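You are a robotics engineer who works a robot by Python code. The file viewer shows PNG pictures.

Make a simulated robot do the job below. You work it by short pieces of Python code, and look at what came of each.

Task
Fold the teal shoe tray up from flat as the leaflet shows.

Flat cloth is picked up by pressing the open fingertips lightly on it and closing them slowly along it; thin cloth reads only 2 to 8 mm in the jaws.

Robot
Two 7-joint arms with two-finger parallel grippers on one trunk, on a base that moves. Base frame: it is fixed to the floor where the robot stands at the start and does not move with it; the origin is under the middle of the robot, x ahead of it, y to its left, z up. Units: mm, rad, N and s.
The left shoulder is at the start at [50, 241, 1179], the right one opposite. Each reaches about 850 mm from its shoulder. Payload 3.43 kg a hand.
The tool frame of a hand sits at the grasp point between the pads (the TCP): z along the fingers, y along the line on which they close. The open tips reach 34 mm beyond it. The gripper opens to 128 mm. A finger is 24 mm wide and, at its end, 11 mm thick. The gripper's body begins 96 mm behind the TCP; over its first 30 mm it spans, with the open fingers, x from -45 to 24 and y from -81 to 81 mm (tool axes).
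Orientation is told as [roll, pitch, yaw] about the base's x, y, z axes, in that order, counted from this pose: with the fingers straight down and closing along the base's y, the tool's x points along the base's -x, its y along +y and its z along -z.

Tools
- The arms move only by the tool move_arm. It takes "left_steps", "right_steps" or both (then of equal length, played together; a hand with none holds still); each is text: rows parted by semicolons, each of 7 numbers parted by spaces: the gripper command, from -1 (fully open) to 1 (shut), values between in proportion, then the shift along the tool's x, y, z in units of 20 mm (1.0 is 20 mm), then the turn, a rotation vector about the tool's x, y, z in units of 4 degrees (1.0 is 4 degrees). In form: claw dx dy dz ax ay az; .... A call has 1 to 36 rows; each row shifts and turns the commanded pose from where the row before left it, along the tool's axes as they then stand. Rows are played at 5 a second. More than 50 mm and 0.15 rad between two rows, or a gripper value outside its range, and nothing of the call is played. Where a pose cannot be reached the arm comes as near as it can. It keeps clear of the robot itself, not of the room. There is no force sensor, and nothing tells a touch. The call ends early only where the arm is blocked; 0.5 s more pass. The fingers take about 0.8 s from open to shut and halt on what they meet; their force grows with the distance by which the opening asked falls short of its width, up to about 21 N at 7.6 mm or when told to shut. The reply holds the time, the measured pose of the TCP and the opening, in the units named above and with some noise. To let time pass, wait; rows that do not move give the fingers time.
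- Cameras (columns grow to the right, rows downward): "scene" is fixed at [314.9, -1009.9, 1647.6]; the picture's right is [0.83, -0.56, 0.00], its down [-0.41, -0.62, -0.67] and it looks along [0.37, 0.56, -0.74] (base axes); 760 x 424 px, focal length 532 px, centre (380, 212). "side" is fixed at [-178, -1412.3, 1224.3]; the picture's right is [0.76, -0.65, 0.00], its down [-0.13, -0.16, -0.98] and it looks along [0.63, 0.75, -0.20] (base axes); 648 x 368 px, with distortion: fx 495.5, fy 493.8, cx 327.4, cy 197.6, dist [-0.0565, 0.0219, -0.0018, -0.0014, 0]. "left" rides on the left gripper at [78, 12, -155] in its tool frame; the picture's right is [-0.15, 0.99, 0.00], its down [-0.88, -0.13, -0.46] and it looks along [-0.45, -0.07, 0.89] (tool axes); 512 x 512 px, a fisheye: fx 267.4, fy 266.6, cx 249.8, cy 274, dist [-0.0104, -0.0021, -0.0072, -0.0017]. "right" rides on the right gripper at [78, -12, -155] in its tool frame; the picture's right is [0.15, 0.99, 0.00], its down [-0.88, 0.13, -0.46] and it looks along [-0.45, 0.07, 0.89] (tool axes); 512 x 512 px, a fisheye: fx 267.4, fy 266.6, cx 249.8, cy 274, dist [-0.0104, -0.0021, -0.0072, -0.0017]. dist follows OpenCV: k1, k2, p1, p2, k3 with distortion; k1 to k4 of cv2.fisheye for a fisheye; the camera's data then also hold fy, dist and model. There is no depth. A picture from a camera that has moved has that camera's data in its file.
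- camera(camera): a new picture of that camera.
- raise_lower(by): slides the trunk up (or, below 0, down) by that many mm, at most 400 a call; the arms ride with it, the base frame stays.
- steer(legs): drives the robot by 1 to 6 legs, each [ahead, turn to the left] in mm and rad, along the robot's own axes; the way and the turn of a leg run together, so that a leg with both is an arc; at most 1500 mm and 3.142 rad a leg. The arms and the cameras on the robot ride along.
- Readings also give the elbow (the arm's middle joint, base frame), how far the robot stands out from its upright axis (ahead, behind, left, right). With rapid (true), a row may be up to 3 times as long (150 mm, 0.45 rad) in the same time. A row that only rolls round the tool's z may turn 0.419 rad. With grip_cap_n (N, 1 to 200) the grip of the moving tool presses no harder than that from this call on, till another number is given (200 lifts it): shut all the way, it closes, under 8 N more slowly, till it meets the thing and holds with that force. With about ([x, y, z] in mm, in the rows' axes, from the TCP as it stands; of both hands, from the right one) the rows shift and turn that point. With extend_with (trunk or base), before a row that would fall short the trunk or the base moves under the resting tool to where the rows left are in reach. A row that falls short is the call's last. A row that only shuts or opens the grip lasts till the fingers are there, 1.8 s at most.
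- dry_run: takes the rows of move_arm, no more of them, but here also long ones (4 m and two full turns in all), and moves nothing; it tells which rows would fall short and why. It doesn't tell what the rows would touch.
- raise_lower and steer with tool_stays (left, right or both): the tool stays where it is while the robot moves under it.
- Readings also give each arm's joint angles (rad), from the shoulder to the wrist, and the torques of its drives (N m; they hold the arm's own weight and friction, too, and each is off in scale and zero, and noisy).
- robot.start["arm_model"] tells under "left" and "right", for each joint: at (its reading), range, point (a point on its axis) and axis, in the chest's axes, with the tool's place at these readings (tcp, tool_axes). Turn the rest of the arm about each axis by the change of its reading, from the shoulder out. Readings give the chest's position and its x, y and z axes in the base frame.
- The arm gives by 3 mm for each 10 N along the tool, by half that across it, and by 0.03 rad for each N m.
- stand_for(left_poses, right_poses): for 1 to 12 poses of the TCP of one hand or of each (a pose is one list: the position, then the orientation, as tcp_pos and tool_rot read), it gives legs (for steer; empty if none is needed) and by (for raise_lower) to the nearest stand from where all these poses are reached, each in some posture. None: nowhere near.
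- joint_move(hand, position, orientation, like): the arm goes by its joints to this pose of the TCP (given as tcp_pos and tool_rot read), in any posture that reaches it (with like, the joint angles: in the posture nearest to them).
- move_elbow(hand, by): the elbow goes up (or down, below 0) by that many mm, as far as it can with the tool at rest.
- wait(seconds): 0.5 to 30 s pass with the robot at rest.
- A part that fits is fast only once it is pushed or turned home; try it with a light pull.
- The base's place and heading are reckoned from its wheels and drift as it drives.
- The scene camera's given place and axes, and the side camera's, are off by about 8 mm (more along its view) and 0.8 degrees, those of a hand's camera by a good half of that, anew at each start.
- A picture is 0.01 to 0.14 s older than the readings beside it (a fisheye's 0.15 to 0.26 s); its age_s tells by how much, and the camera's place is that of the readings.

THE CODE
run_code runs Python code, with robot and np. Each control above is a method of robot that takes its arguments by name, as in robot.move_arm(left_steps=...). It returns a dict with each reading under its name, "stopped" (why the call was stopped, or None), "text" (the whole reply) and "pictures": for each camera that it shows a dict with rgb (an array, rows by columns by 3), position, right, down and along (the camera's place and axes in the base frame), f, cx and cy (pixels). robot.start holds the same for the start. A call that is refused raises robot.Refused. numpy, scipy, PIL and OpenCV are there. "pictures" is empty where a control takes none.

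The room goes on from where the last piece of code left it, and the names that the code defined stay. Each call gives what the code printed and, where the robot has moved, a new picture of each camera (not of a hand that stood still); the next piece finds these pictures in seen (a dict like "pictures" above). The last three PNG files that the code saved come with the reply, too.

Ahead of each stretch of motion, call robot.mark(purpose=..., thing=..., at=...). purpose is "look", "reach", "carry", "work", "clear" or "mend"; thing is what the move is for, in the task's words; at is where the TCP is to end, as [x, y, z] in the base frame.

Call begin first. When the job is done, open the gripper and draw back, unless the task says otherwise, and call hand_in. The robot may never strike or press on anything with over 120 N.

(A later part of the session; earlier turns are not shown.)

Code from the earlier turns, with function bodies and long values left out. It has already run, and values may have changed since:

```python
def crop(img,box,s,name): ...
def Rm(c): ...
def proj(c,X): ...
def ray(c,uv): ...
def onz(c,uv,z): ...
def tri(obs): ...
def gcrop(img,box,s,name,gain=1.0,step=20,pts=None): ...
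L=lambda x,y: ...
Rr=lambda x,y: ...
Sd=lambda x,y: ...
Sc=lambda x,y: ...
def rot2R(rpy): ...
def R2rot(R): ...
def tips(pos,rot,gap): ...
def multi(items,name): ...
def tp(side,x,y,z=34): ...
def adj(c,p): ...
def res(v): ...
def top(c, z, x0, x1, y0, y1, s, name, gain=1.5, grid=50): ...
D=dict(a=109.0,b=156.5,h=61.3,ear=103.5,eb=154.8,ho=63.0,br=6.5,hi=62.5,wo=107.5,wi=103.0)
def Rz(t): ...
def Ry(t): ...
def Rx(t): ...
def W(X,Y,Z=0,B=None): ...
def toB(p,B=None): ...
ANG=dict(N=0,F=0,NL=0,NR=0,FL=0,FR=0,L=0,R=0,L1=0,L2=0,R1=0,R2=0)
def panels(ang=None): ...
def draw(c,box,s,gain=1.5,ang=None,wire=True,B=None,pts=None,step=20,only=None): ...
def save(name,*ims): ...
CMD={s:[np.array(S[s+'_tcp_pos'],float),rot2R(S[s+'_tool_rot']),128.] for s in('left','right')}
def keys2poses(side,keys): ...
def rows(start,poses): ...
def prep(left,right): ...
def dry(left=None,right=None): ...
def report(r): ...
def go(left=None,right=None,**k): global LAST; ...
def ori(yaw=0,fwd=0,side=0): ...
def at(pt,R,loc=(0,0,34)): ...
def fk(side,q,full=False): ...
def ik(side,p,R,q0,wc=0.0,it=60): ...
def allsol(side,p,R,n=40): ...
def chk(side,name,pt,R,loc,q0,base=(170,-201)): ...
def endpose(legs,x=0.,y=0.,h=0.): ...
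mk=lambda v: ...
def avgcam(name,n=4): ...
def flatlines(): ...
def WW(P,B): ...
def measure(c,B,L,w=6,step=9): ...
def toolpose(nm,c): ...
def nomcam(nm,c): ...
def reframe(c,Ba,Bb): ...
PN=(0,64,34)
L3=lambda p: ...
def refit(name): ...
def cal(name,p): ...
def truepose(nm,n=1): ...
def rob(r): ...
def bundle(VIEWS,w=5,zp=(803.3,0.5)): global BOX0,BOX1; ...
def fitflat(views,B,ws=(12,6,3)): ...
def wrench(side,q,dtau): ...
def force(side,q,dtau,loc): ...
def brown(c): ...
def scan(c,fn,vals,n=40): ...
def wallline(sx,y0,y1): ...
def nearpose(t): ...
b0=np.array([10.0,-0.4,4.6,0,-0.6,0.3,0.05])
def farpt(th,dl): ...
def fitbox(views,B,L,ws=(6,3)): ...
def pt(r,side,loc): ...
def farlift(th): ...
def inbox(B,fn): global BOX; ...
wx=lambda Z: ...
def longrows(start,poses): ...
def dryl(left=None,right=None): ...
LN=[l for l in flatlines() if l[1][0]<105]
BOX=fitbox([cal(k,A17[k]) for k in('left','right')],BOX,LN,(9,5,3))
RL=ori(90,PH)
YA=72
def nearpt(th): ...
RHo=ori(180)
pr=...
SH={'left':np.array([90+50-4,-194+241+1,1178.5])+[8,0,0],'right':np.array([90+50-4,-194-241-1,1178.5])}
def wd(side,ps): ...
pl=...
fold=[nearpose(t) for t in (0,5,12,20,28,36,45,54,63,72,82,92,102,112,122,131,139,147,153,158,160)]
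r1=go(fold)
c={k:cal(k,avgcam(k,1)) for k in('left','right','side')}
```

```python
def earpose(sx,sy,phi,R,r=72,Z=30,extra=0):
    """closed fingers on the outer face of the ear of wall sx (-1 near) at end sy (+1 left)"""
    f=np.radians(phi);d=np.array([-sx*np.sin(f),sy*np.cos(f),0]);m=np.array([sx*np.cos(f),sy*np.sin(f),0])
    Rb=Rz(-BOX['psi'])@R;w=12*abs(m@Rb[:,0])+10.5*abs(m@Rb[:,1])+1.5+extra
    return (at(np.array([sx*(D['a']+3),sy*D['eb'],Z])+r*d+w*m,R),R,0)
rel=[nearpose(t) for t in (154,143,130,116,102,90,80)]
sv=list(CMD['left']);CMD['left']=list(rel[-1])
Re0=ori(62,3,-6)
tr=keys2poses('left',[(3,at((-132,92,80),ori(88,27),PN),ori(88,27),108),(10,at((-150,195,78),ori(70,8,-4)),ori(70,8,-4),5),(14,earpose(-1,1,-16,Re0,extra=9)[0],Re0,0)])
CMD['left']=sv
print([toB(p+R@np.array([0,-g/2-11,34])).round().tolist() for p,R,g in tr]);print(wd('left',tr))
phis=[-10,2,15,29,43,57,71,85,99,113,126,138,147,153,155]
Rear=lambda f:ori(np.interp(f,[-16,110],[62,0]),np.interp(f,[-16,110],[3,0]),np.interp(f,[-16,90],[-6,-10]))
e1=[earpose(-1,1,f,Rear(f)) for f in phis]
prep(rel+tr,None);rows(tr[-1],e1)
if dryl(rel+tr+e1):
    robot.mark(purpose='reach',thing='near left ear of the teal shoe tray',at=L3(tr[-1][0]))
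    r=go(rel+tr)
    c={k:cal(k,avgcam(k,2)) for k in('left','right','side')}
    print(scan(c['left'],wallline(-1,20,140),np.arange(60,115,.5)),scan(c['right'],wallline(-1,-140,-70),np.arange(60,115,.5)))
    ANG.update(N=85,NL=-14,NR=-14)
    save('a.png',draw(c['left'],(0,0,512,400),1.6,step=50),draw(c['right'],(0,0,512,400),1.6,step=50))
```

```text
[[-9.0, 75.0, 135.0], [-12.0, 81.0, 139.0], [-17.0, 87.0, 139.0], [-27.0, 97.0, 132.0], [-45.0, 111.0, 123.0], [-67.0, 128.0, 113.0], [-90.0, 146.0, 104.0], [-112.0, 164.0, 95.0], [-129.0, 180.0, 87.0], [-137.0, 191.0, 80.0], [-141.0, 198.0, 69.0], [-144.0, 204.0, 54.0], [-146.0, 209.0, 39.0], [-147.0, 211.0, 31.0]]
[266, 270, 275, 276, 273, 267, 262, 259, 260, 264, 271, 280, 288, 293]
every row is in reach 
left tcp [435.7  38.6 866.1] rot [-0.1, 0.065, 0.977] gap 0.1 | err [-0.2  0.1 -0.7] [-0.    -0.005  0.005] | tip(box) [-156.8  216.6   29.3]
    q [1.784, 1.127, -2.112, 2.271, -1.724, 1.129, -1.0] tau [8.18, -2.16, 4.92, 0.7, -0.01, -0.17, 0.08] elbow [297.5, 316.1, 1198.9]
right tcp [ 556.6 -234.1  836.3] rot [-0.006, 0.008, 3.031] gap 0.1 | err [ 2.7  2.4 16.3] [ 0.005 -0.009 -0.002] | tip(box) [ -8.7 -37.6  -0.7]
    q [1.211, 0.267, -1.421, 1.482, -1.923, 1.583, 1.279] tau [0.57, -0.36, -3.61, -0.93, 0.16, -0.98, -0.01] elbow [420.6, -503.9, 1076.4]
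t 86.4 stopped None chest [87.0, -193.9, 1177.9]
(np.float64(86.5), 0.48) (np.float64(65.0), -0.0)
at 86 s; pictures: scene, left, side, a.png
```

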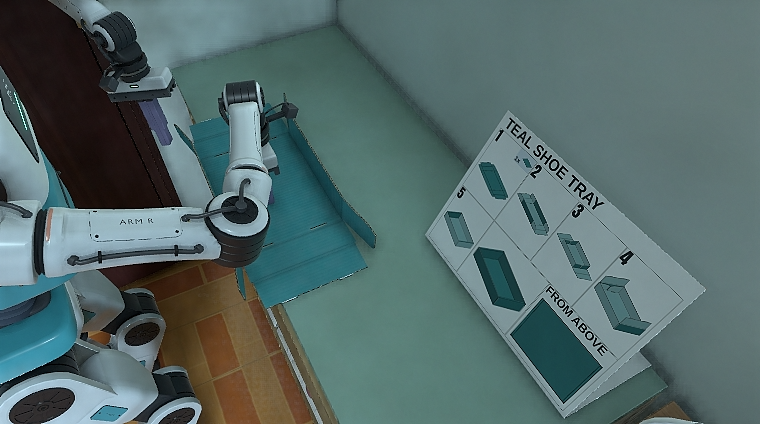

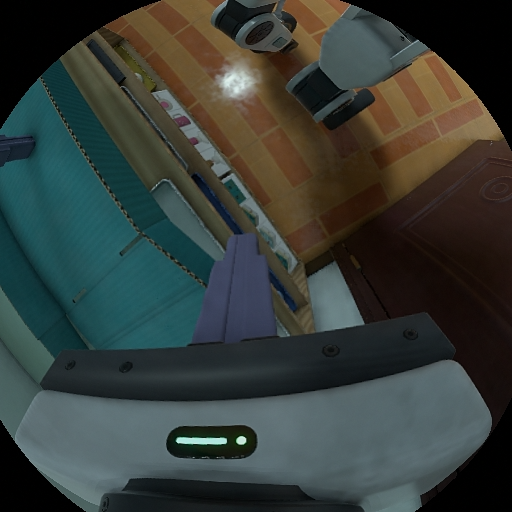

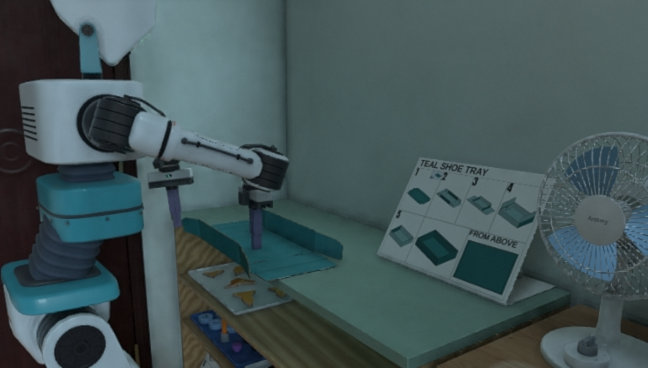

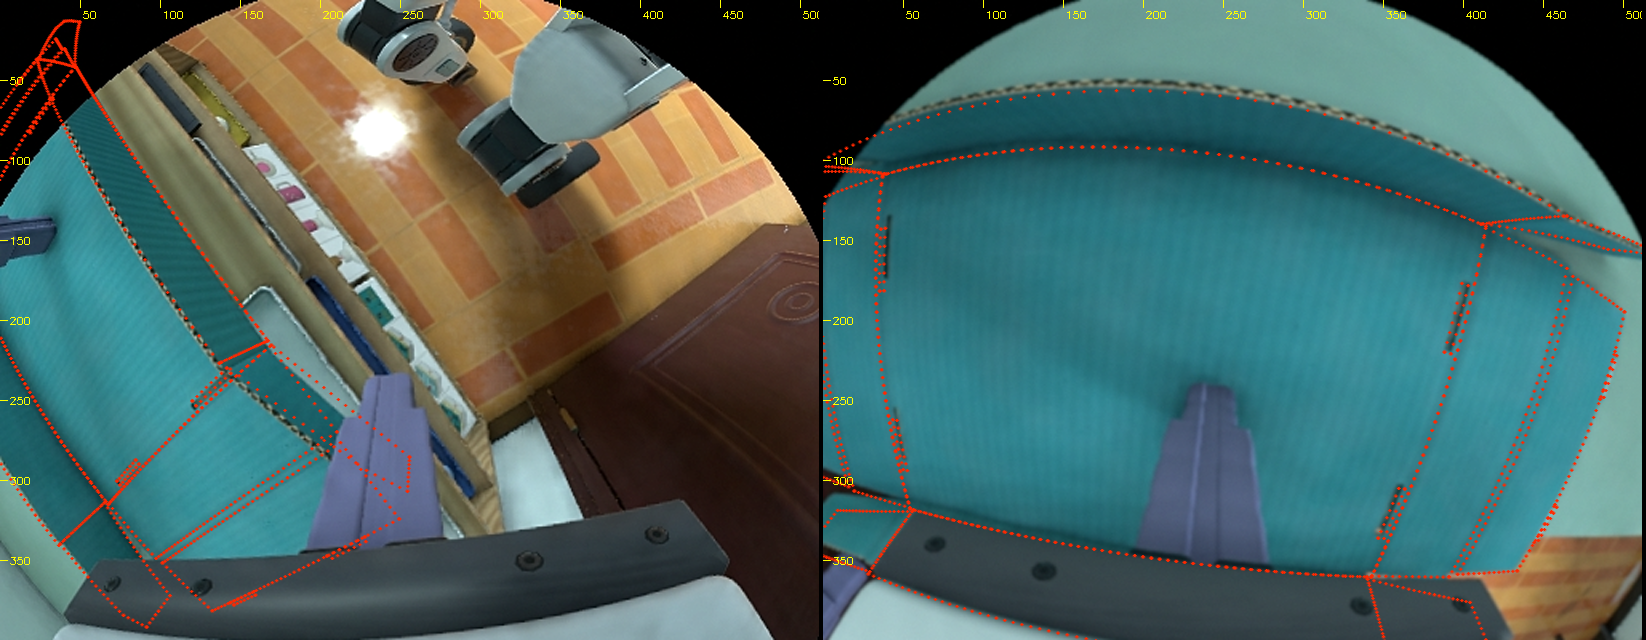

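```python
BOX.update(x=571.2,y=-197.0)
e1=[earpose(-1,1,f,Rear(f)) for f in phis]
robot.mark(purpose='work',thing='near left ear of the teal shoe tray',at=L3(e1[-1][0]))
r=go(e1)
rw=robot.wait(seconds=3)
c={k:cal(k,avgcam(k,1)) for k in('left','right','side')}
save('a.png',draw(c['left'],(0,0,512,400),1.6,step=50,ang=dict(ANG,NL=152)),draw(c['right'],(0,0,512,400),1.6,step=50,ang=dict(ANG,NL=152)))
```

```text
left tcp [517.5 -90.3 867. ] rot [-0.176, 0.0, -0.104] gap 0.1 | err [ 0.8 -2.2  0.5] [-0.001  0.     0.005] | tip(box) [-65.   94.3  30.5]
    q [1.677, 0.632, -1.969, 1.85, -1.491, 1.07, -2.063] tau [11.57, -0.42, 5.62, -0.41, 0.16, -0.21, 0.05] elbow [409.8, 209.9, 1196.6]
right tcp [ 556.6 -234.1  836.3] rot [-0.006, 0.008, 3.031] gap 0.1 | err [ 2.7  2.4 16.3] [ 0.005 -0.009 -0.002] | tip(box) [-10.2 -38.3  -0.7]
    q [1.21, 0.267, -1.422, 1.478, -1.925, 1.58, 1.278] tau [0.63, -0.42, -3.43, -1.03, 0.2, -1.03, -0.02] elbow [418.4, -505.0, 1072.7]
t 90.4 stopped None chest [87.5, -193.2, 1178.9]
at 94 s; pictures: scene, left, side, a.png
```

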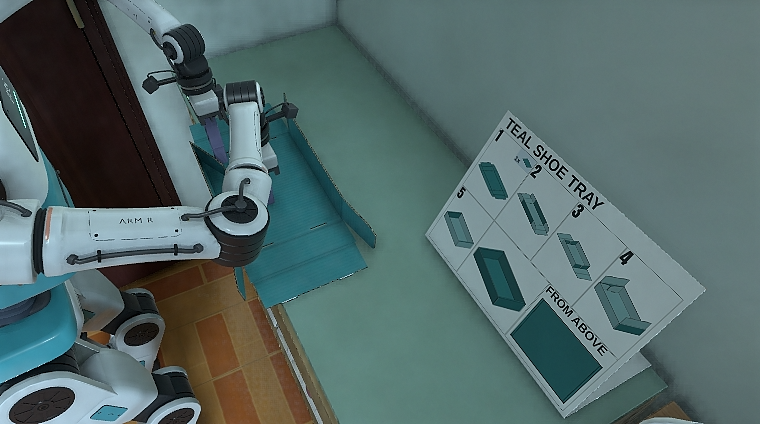

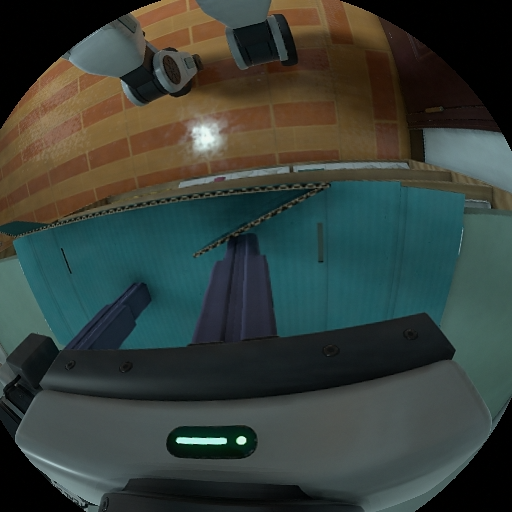

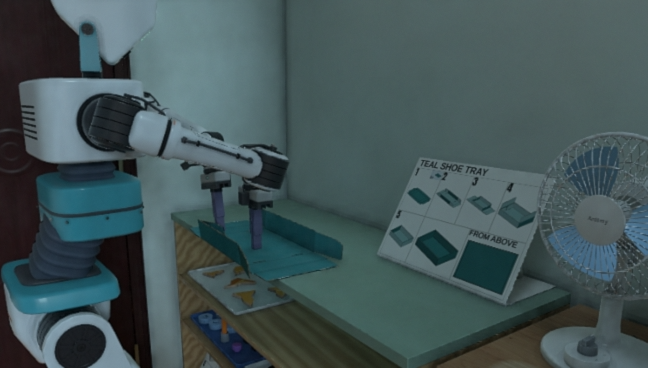

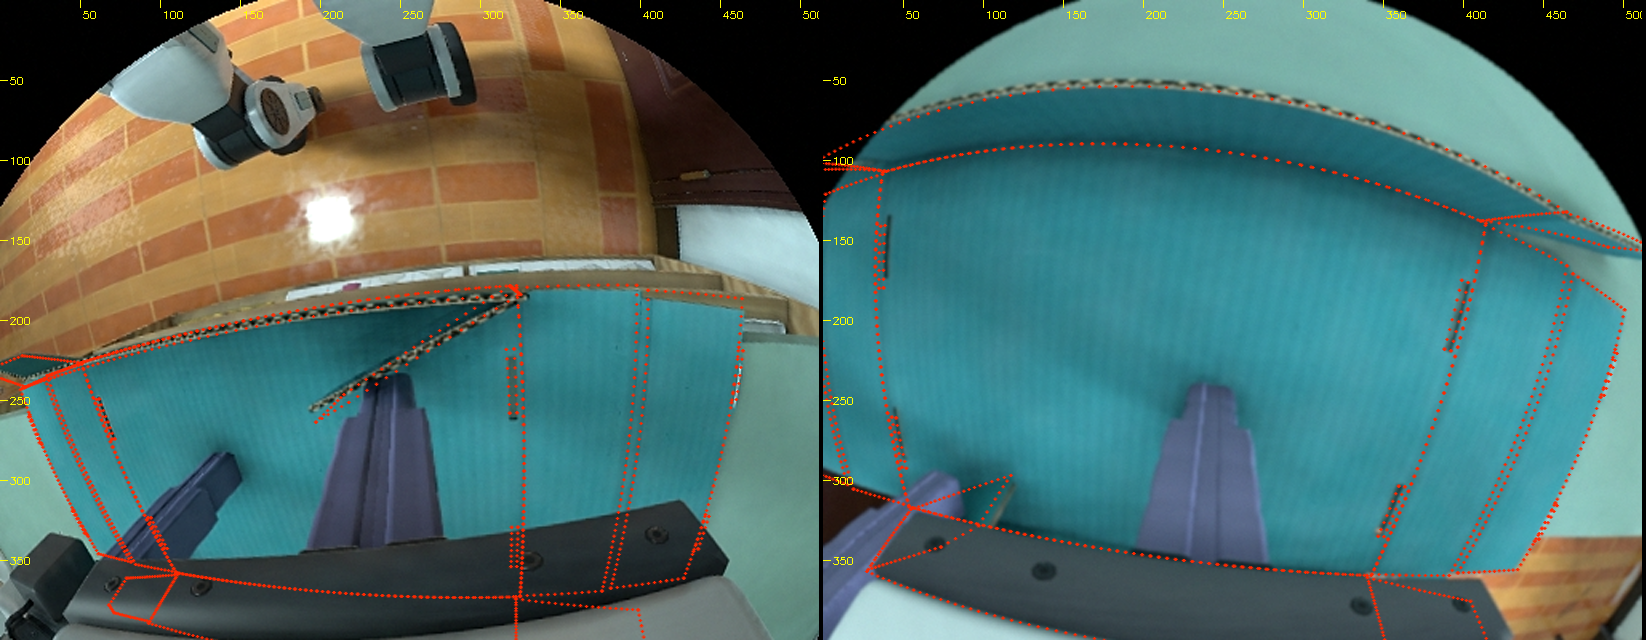

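```python
BOX.update(x=571.8,psi=-0.118)
rel=[earpose(-1,1,f,Rear(150)) for f in (146,130,113,96,80)]
sv=list(CMD['left']);CMD['left']=list(rel[-1])
Rf=lambda f:ori(0,np.interp(f,[-16,110],[13,2]),np.interp(f,[-16,110],[-5,-10]))
st=earpose(1,1,-16,Rf(-16),extra=13)
tr=keys2poses('left',[(3,at((35,200,62),ori(0,5,-9)),ori(0,5,-9),0),(6,at((125,212,80),ori(0,10,-6)),ori(0,10,-6),0),(8,at((163,214,68),Rf(-16)),Rf(-16),0),(11,st[0],st[1],0)])
CMD['left']=sv
print([toB(p+R@np.array([0,0,34])).round().tolist() for p,R,g in rel[-1:]+tr]);print(wd('left',tr))
e2=[earpose(1,1,f,Rf(f)) for f in phis]
prep(rel+tr,None);rows(tr[-1],e2)
if dryl(rel+tr+e2):
    robot.mark(purpose='reach',thing='far left ear of the teal shoe tray',at=L3(tr[-1][0]))
    r=go(rel+tr)
    c={k:cal(k,avgcam(k,2)) for k in('left','right','scene')}
    ANG.update(NL=88)
    save('a.png',draw(c['left'],(0,0,512,400),2,step=50),draw(c['scene'],(170,80,300,200),6,step=50))
```

```text
[[-43.0, 181.0, 30.0], [-24.0, 186.0, 38.0], [5.0, 194.0, 51.0], [35.0, 200.0, 62.0], [66.0, 204.0, 70.0], [98.0, 208.0, 77.0], [125.0, 212.0, 80.0], [150.0, 214.0, 76.0], [163.0, 214.0, 68.0], [162.0, 214.0, 55.0], [160.0, 215.0, 40.0], [159.0, 216.0, 30.0]]
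[431, 449, 470, 492, 515, 534, 550, 559, 559, 559, 560]
every row is in reach 
left tcp [748.1   1.1 866.2] rot [-0.091, -0.226, -0.092] gap 0.1 | err [ 0.3 -1.4  0.2] [-0.001  0.     0.006] | tip(box) [159.4 214.6  30.2]
    q [1.559, 0.426, -1.878, 0.941, -1.398, 1.073, -2.731] tau [16.02, 0.22, 4.55, -1.32, -0.03, -0.37, 0.04] elbow [433.5, 152.1, 1166.2]
right tcp [ 556.6 -234.   836.3] rot [-0.006, 0.008, 3.031] gap 0.1 | err [ 2.7  2.5 16.3] [ 0.005 -0.009 -0.002] | tip(box) [-10.5 -38.3  -0.7]
    q [1.211, 0.267, -1.421, 1.482, -1.923, 1.583, 1.279] tau [0.41, -0.23, -3.74, -0.79, 0.18, -0.93, -0.02] elbow [421.3, -504.5, 1072.3]
t 97.2 stopped None chest [86.8, -192.4, 1176.8]
at 97 s; pictures: scene, left, side, a.png
```

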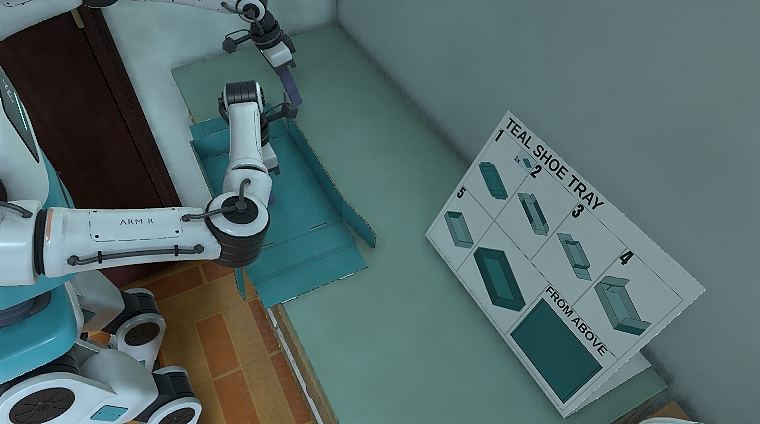

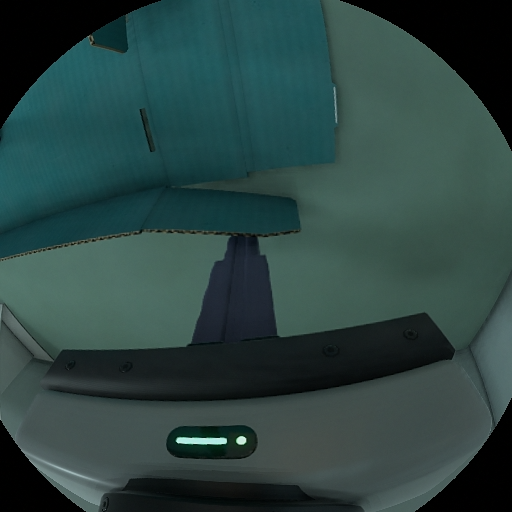

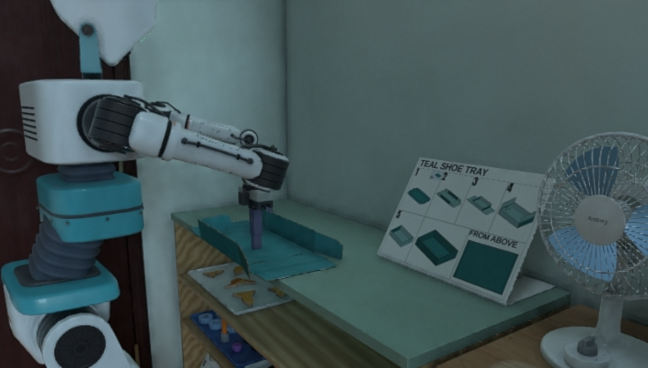

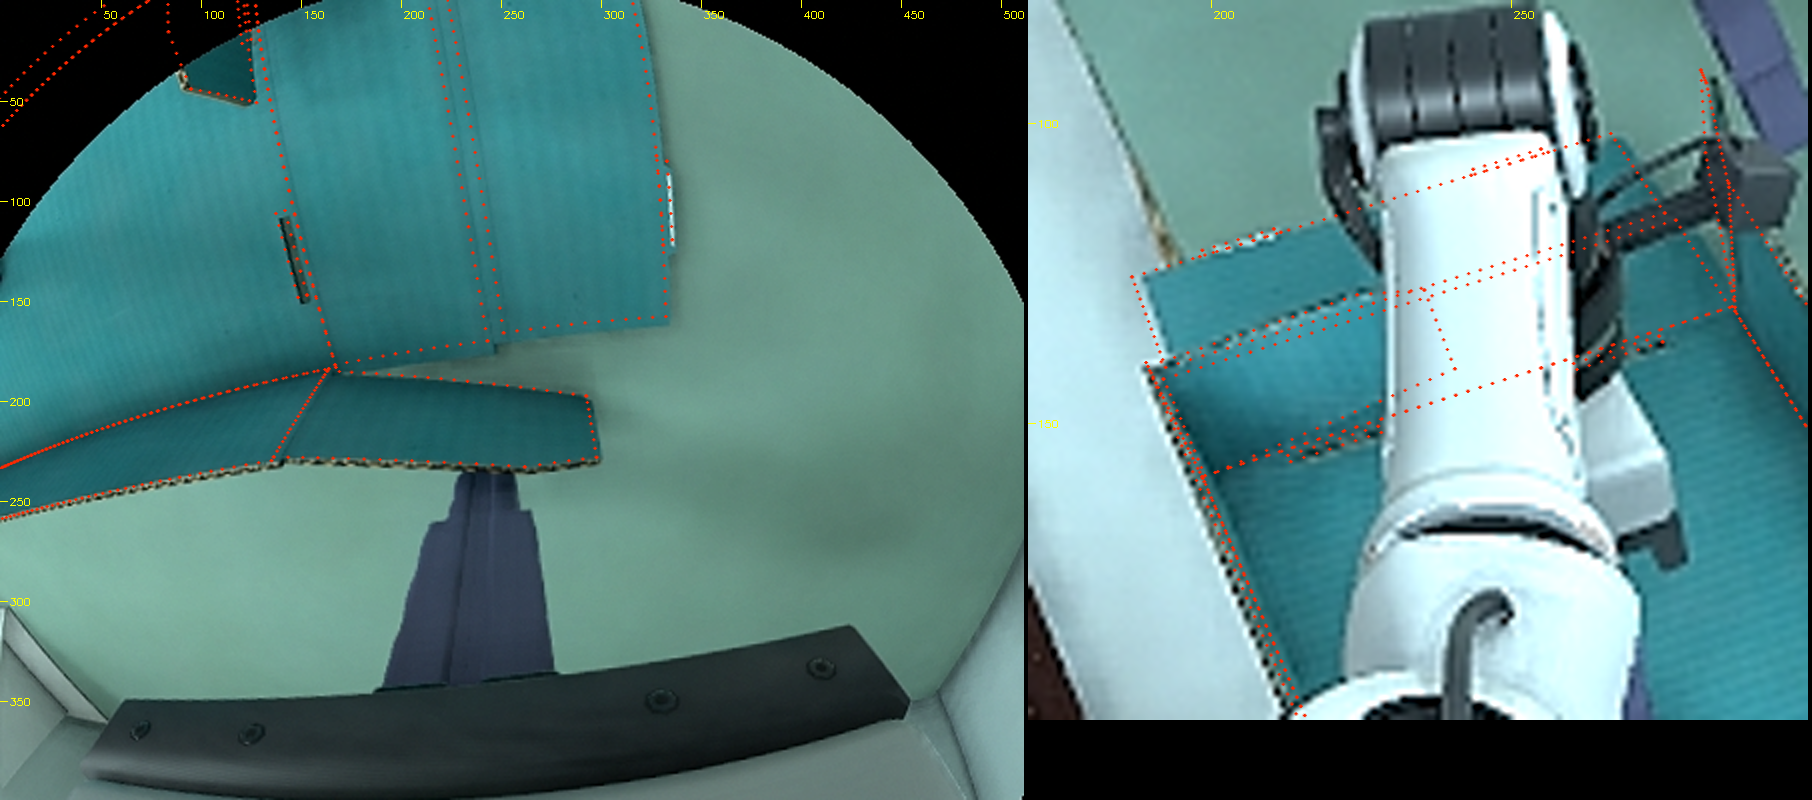

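```python
BOX.update(x=572.8,psi=-0.124)
e2=[earpose(1,1,f,Rf(f)) for f in phis]
robot.mark(purpose='work',thing='far left ear of the teal shoe tray',at=L3(e2[-1][0]))
r=go(e2)
rw=robot.wait(seconds=3)
c={k:cal(k,avgcam(k,2)) for k in('left','right')}
def endlines(sy,long=True):
    a,b=D['a'],D['b'];e=b+D['ho']+D['br']+D['hi'];L=[]
    for x0,x1 in((-100,-82),(-34,34),(82,100)): L+=[('c',(x0,sy*b,0),(x1,sy*b,0)),('e',(x0,sy*e,0),(x1,sy*e,0))]
    for t in(-1,1): L+=[('e',(t*104.8,sy*(e-58),0),(t*103.2,sy*(e-4),0))]
    return L
LE=endlines(1)+endlines(-1)
fitbox([c['left']],BOX,LE);fitbox([c['right']],BOX,LE);B4=fitbox([c['left'],c['right']],BOX,LE)
save('a.png',draw(c['left'],(0,0,512,400),1.6,step=50,ang=dict(ANG,FL=153),B=B4),draw(c['right'],(0,0,512,400),1.6,step=50,ang=dict(ANG,FL=153),B=B4))
```

```text
left tcp [ 649.2 -103.7  866.4] rot [-0.177, -0.033, -0.117] gap 0.1 | err [-0.6 -0.2 -0.1] [-0.002  0.002  0.001] | tip(box) [65.4 96.1 29.9]
    q [1.59, 0.382, -1.881, 1.225, -1.325, 1.154, -2.464] tau [15.07, -0.05, 5.78, -0.67, 0.17, -0.39, 0.06] elbow [442.3, 139.1, 1179.9]
right tcp [ 556.6 -234.   836.3] rot [-0.006, 0.008, 3.031] gap 0.1 | err [ 2.7  2.5 16.3] [ 0.005 -0.009 -0.002] | tip(box) [-11.2 -38.5  -0.7]
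    q [1.218, 0.269, -1.433, 1.48, -1.915, 1.573, 1.281] tau [0.4, 0.15, -3.77, -0.91, 0.12, -0.97, 0.0] elbow [421.6, -503.3, 1078.2]
t 100.5 stopped None chest [87.3, -192.7, 1178.1]
[37] {'x': 572.6931, 'y': -198.3028, 'z': 803.0, 'psi': -0.1243} 0.06
[43] {'x': 575.066, 'y': -198.4051, 'z': 803.0, 'psi': -0.1309} 0.66
[38, 43] {'x': 572.8591, 'y': -198.2936, 'z': 803.0, 'psi': -0.1235} 0.3
at 104 s; pictures: scene, left, side, a.png
```

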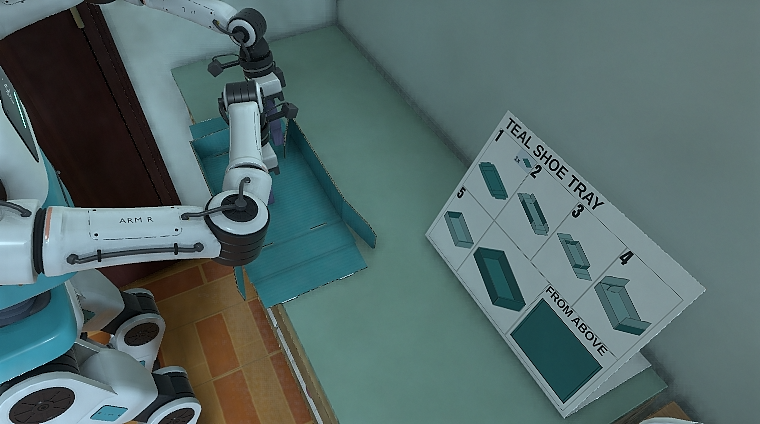

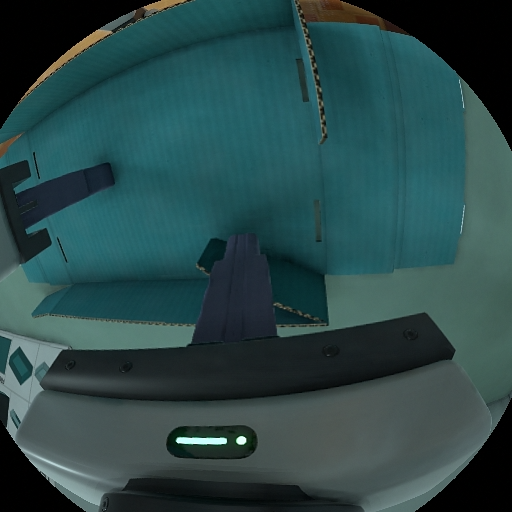

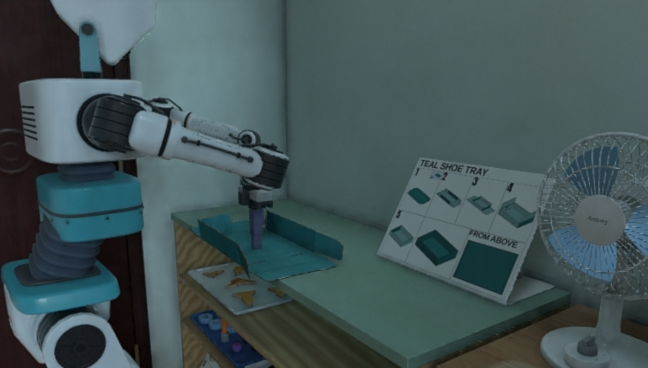

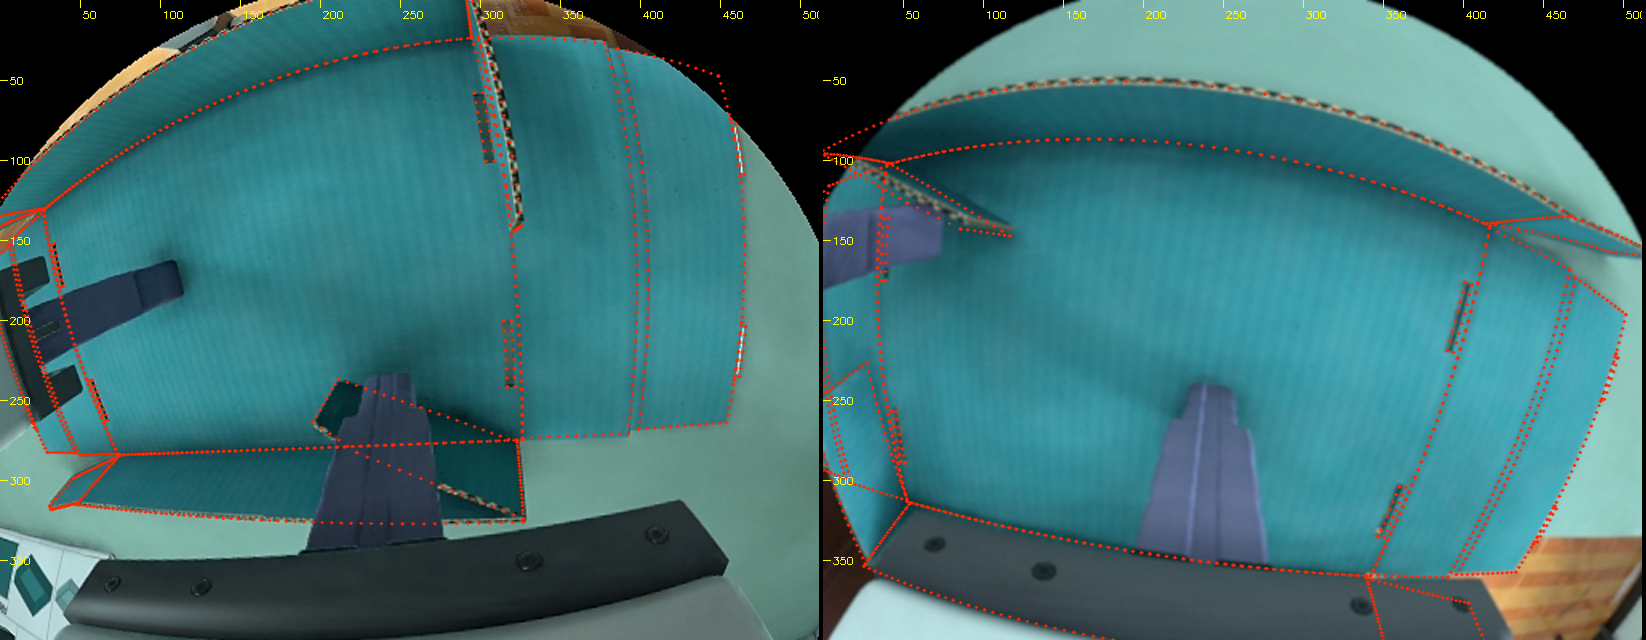

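```python
BOX=dict(B4)
rel=[earpose(1,1,f,Rf(150)) for f in (146,130,113,96,80)]
sv=list(CMD['left']);CMD['left']=list(rel[-1])
RHl=ori(0)
tl=keys2poses('left',[(3,at((32,180,80),ori(0,2,-8)),ori(0,2,-8),0),(6,at((10,110,76),ori(0,1,-4)),ori(0,1,-4),0),(10,at((-8,48,12),RHl),RHl,0),(13,at((-8,46,-7),RHl),RHl,0),(14,at((-8,46,-11),RHl),RHl,0)])
CMD['left']=sv
Rg=lambda f:ori(180,np.interp(f,[-16,110],[10,2]),np.interp(f,[-16,110],[4,9]))
st=earpose(1,-1,-16,Rg(-16),extra=12)
p,R,g=CMD['right']
tr=keys2poses('right',[(4,p,R,0),(7,at((-2,-52,25),ori(180,1,1)),ori(180,1,1),0),(12,at((95,-170,80),ori(180,6,3)),ori(180,6,3),0),(16,at((160,-213,70),Rg(-16)),Rg(-16),0),(19,st[0],st[1],0)])
print([toB(p+R@np.array([0,0,34])).round().tolist() for p,R,g in tr[5:]]);print([toB(p+R@np.array([0,0,34])).round().tolist() for p,R,g in tl])
e3=[earpose(1,-1,f,Rg(f)) for f in phis]
prep(rel+tl,tr);rows(tr[-1],e3)
if dryl(rel+tl,tr+e3):
    robot.mark(purpose='reach',thing='far right ear of the teal shoe tray',at=L3(tr[-1][0]))
    r=go(rel+tl,tr)
    c={k:cal(k,avgcam(k,2)) for k in('left','right','scene')}
    ANG.update(FL=88)
    B4=fitbox([c['left'],c['right']],BOX,endlines(-1)+endlines(1))
    save('a.png',draw(c['left'],(0,0,512,400),1.6,step=50),draw(c['right'],(0,0,512,400),1.6,step=50))
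```

```text
[[-8.0, -46.0, 9.0], [-2.0, -52.0, 25.0], [9.0, -66.0, 39.0], [28.0, -91.0, 53.0], [51.0, -121.0, 67.0], [75.0, -149.0, 76.0], [95.0, -170.0, 80.0], [115.0, -185.0, 79.0], [136.0, -198.0, 77.0], [153.0, -208.0, 74.0], [160.0, -213.0, 70.0], [160.0, -214.0, 59.0], [159.0, -216.0, 41.0], [158.0, -216.0, 30.0]]
[[41.0, 181.0, 46.0], [37.0, 180.0, 69.0], [32.0, 180.0, 80.0], [25.0, 166.0, 79.0], [17.0, 136.0, 78.0], [10.0, 110.0, 76.0], [4.0, 90.0, 66.0], [-2.0, 70.0, 47.0], [-6.0, 55.0, 27.0], [-8.0, 48.0, 12.0], [-8.0, 47.0, 4.0], [-8.0, 46.0, -2.0], [-8.0, 46.0, -7.0], [-8.0, 46.0, -11.0]]
every row is in reach 
left tcp [ 573.  -150.4  836.8] rot [-0.002, -0.002, -0.116] gap 0.1 | err [ 2.4  1.3 10.8] [-0.002 -0.002  0.008] | tip(box) [-5.7 47.5 -0.2]
    q [1.621, 0.246, -1.988, 1.442, -1.463, 1.175, -2.077] tau [5.06, -1.86, 0.37, -1.07, -0.43, -1.59, 0.03] elbow [447.9, 97.6, 1186.8]
right tcp [ 696.2 -433.2  865.9] rot [-0.071, 0.177, 3.003] gap 0.1 | err [-0.8  0.7 -0.5] [-0.    -0.003 -0.003] | tip(box) [ 157.4 -215.6   29.5]
    q [1.264, 0.574, -1.297, 1.204, -1.906, 1.396, 0.716] tau [15.29, 1.78, 5.99, 1.41, -0.06, -0.07, 0.05] elbow [397.3, -594.1, 1103.5]
t 108.5 stopped None chest [88.6, -193.9, 1176.9]
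[48, 7] {'x': 574.2046, 'y': -202.1501, 'z': 803.0, 'psi': -0.1225} 0.3
at 109 s; pictures: scene, right, left, side, a.png
```

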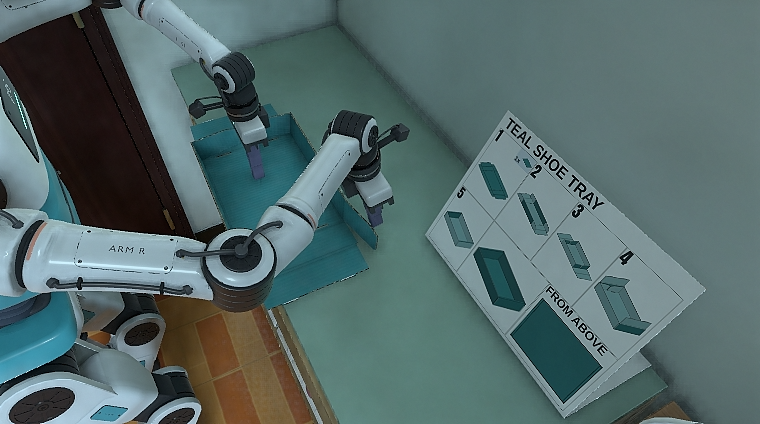

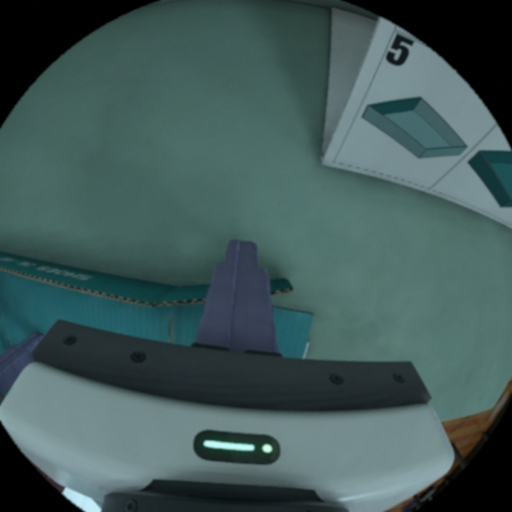

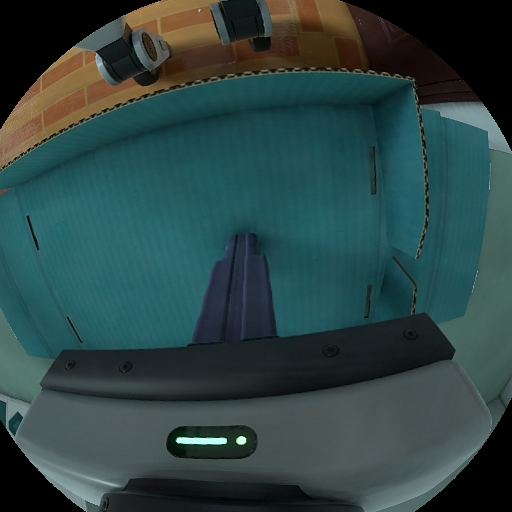

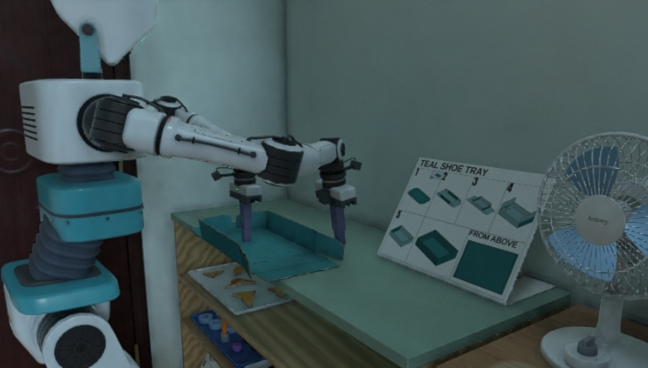

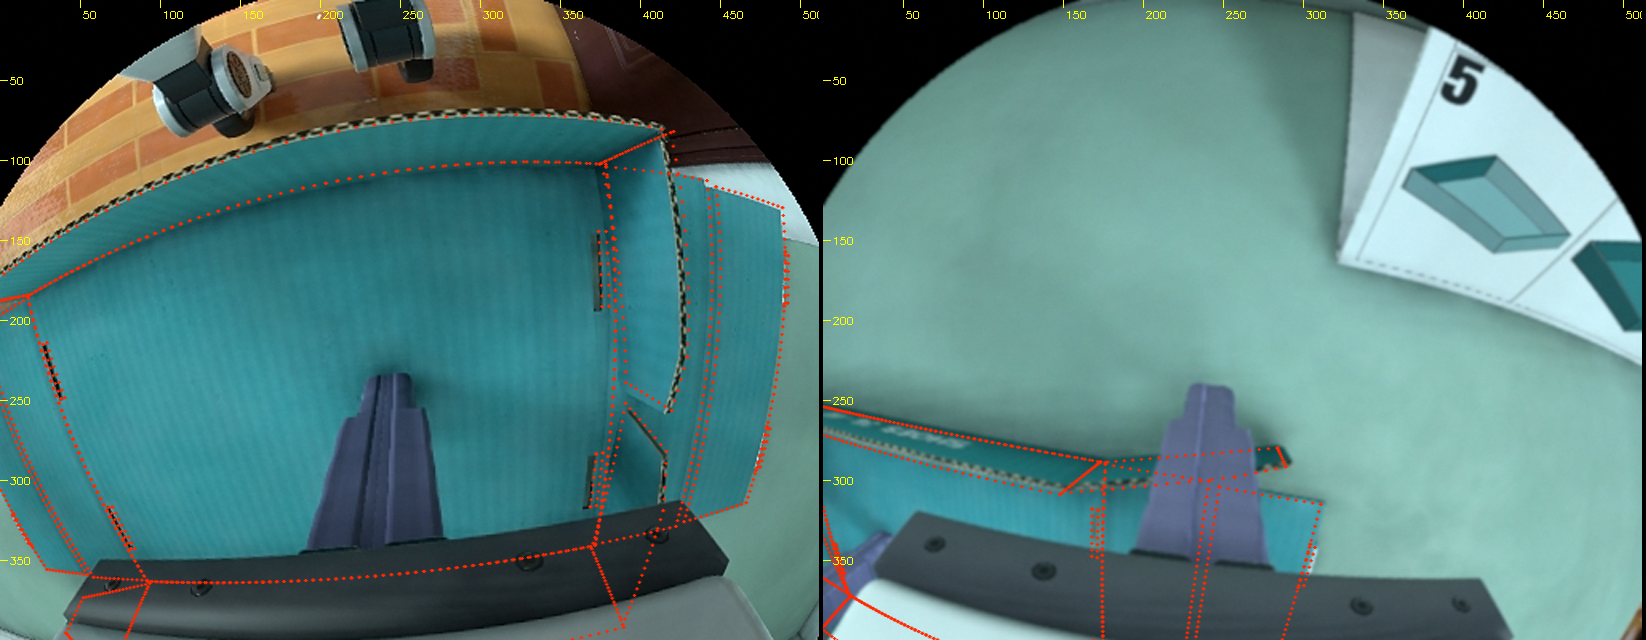

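```python
BOX.update(x=574.,y=-200.3,psi=-0.123)
e3=[earpose(1,-1,f,Rg(f)) for f in phis]
robot.mark(purpose='work',thing='far right ear of the teal shoe tray',at=L3(e3[-1][0]))
r=go(None,e3)
rw=robot.wait(seconds=3)
c1={k:cal(k,avgcam(k,1)) for k in('left','right')}
rel=[earpose(1,-1,f,Rg(150)) for f in (146,130,113,96,80)]
sv=list(CMD['right']);CMD['right']=list(rel[-1])
Rh=lambda f:ori(180,np.interp(f,[-16,110],[-4,0]),np.interp(f,[-16,110],[4,9]))
st=earpose(-1,-1,-16,Rh(-16),extra=12)
tr=keys2poses('right',[(3,at((-35,-200,62),ori(180,0,8)),ori(180,0,8),0),(6,at((-125,-212,80),ori(180,-3,5)),ori(180,-3,5),0),(8,at((-162,-214,68),Rh(-16)),Rh(-16),0),(11,st[0],st[1],0)])
CMD['right']=sv
e4=[earpose(-1,-1,f,Rh(f)) for f in phis]
print(wd('right',tr+e4))
prep(None,rel+tr);rows(tr[-1],e4)
if dryl(None,rel+tr+e4):
    robot.mark(purpose='reach',thing='near right ear of the teal shoe tray',at=L3(tr[-1][0]))
    r=go(None,rel+tr)
    c={k:cal(k,avgcam(k,2)) for k in('left','right','scene')}
    ANG.update(FR=88)
    save('a.png',draw(c1['right'],(0,0,512,400),1.6,step=50,ang=dict(ANG,FR=153)),draw(c['right'],(0,0,512,400),1.6,step=50))
```

```text
left tcp [ 573.1 -150.5  836.8] rot [-0.002, -0.004, -0.116] gap 0.1 | err [ 2.5  1.2 10.8] [-0.002 -0.004  0.008] | tip(box) [-6.9 49.2 -0.2]
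    q [1.621, 0.246, -1.988, 1.442, -1.463, 1.175, -2.077] tau [5.11, -1.61, 0.44, -0.81, -0.34, -1.52, 0.02] elbow [447.9, 97.6, 1186.8]
right tcp [ 626.4 -308.3  865.2] rot [-0.153, 0.036, 3.009] gap 0.1 | err [ 0.5  0.9 -1.4] [-0.004 -0.001 -0.004] | tip(box) [ 66.5 -95.6  28.6]
    q [1.225, 0.456, -1.292, 1.391, -1.843, 1.482, 0.993] tau [15.0, 0.51, 6.51, 2.18, 0.02, -0.26, 0.05] elbow [403.9, -557.8, 1084.9]
t 111.9 stopped None chest [88.7, -194.0, 1176.9]
[433, 405, 376, 350, 323, 300, 280, 271, 273, 278, 282, 298, 311, 322, 337, 351, 364, 376, 384, 388, 389, 389, 387, 383, 380, 379]
every row is in reach 
left tcp [ 573.1 -150.6  836.8] rot [-0.002, -0.004, -0.116] gap 0.1 | err [ 2.5  1.1 10.8] [-0.002 -0.004  0.008] | tip(box) [-6.9 49.1 -0.2]
    q [1.618, 0.244, -1.99, 1.438, -1.466, 1.171, -2.077] tau [5.08, -1.67, 0.55, -0.93, -0.4, -1.52, 0.03] elbow [449.6, 97.9, 1186.4]
right tcp [ 391.6 -398.4  865.7] rot [-0.074, -0.066, 3.018] gap 0.1 | err [-0.9 -0.4 -1.1] [ 0.004 -0.004 -0.006] | tip(box) [-159.  -216.5   28.9]
    q [1.031, 1.025, -1.299, 2.311, -1.822, 1.552, 1.353] tau [8.57, 3.15, 5.32, 1.85, 0.1, -0.04, 0.02] elbow [289.3, -694.7, 1094.2]
t 118.5 stopped None chest [87.0, -193.7, 1179.6]
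at 119 s; pictures: scene, right, side, a.png
```

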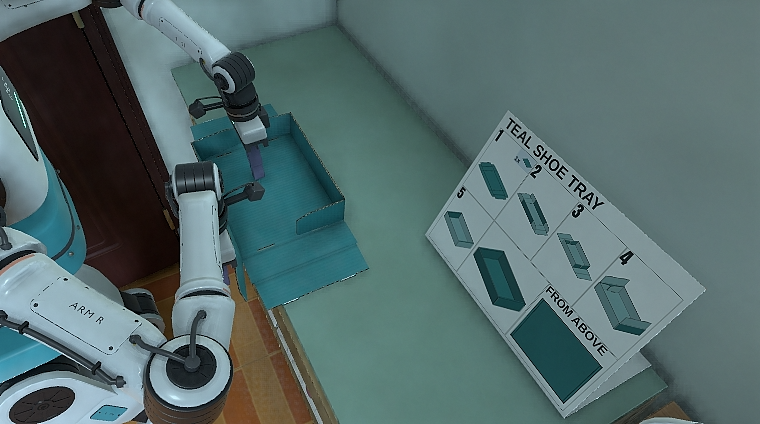

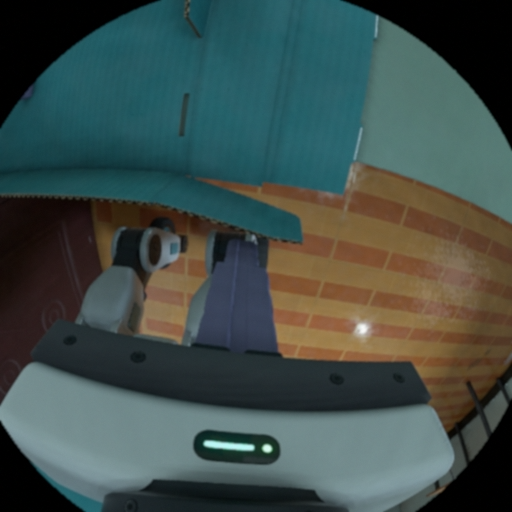

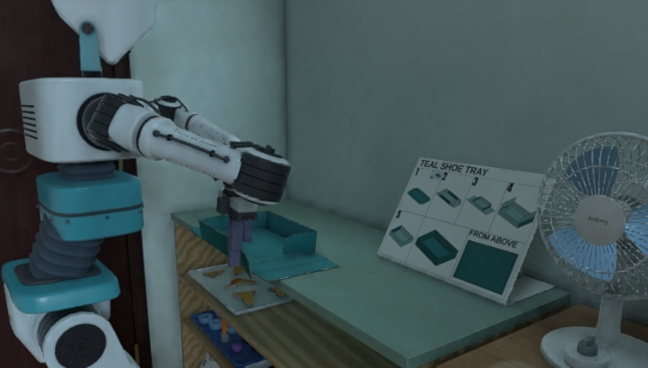

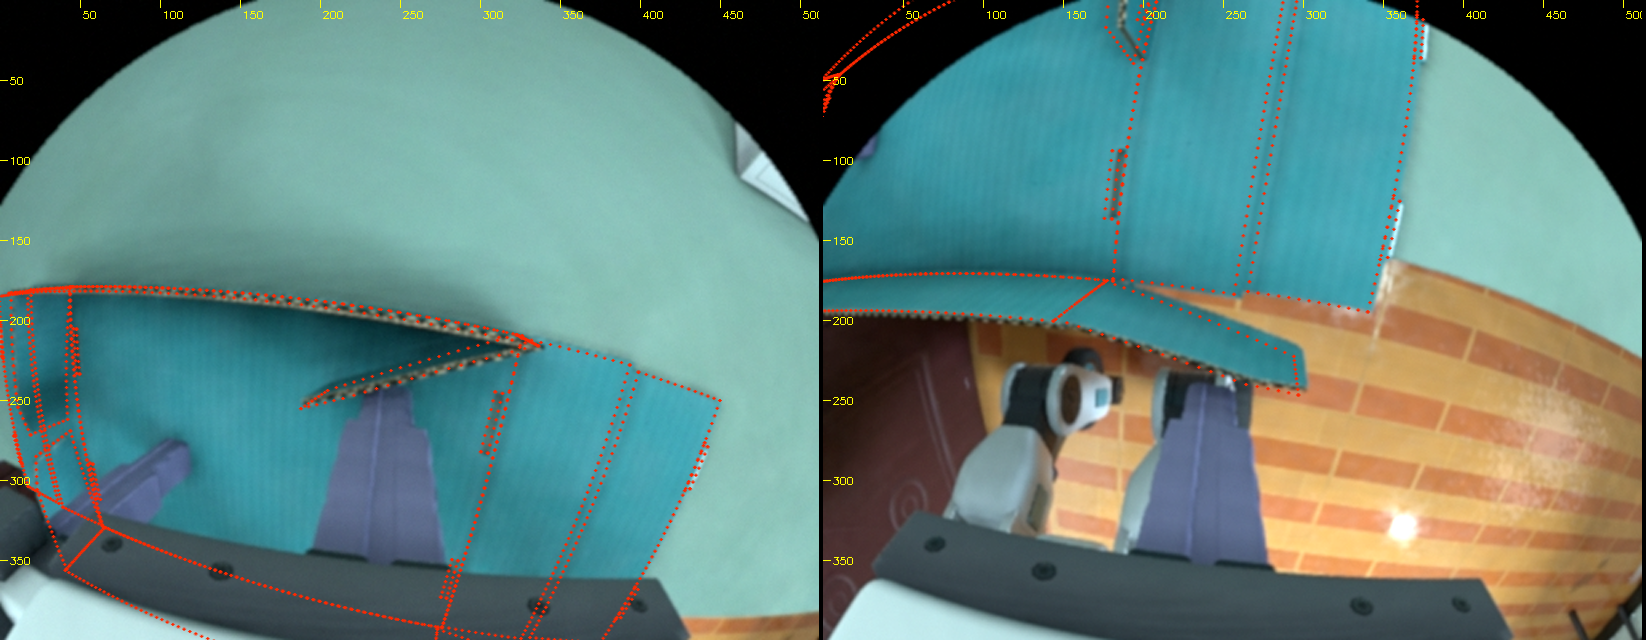

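```python
cR=c['right'];cL=c['left']
robot.mark(purpose='work',thing='near right ear of the teal shoe tray',at=L3(e4[-1][0]))
r=go(None,e4)
rw=robot.wait(seconds=3)
BR=fitbox([cR],BOX,endlines(-1));BL=fitbox([cL],BOX,endlines(1))
save('a.png',draw(cR,(300,100,440,220),8,B=BR),draw(cL,(430,90,512,210),8,B=BL))
print([toB(onz(cR,uv,802)[0],BR).round(1) for uv in((358,162),(400,171),(450,189))])
c={k:cal(k,avgcam(k,2)) for k in('left','right')}
save('b.png',draw(c['left'],(0,0,512,400),1.6,step=50,ang=dict(ANG,NR=153)),draw(c['right'],(0,0,512,400),1.6,step=50,ang=dict(ANG,NR=153)))
```

```text
left tcp [ 573.2 -150.6  836.8] rot [-0.002, -0.004, -0.118] gap 0.1 | err [ 2.6  1.1 10.8] [-0.002 -0.004  0.006] | tip(box) [-6.8 49.2 -0.2]
    q [1.618, 0.244, -1.99, 1.44, -1.464, 1.171, -2.079] tau [5.08, -1.26, 0.49, -0.89, -0.37, -1.49, 0.05] elbow [449.6, 97.9, 1186.4]
right tcp [ 496.5 -293.9  865.6] rot [-0.158, 0.006, 3.017] gap 0.1 | err [ 0.5 -0.8 -1. ] [ 0.    -0.006 -0.002] | tip(box) [-65.2 -97.1  29. ]
    q [1.138, 0.623, -1.325, 1.929, -1.873, 1.518, 1.351] tau [11.41, 0.38, 6.25, 2.05, 0.17, -0.17, -0.02] elbow [374.2, -604.8, 1074.2]
t 121.8 stopped None chest [87.0, -193.7, 1179.2]
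[23] {'x': 571.0743, 'y': -203.1292, 'z': 803.0, 'psi': -0.1123} 0.47
[31] {'x': 573.569, 'y': -202.4891, 'z': 803.0, 'psi': -0.1256} 0.28
[array([ -73.6, -292.9,   -1. ]), array([ -70.5, -331.6,   -1. ]), array([ -69.3, -389.6,   -1. ])]
at 125 s; pictures: scene, right, side, a.png, b.png
```

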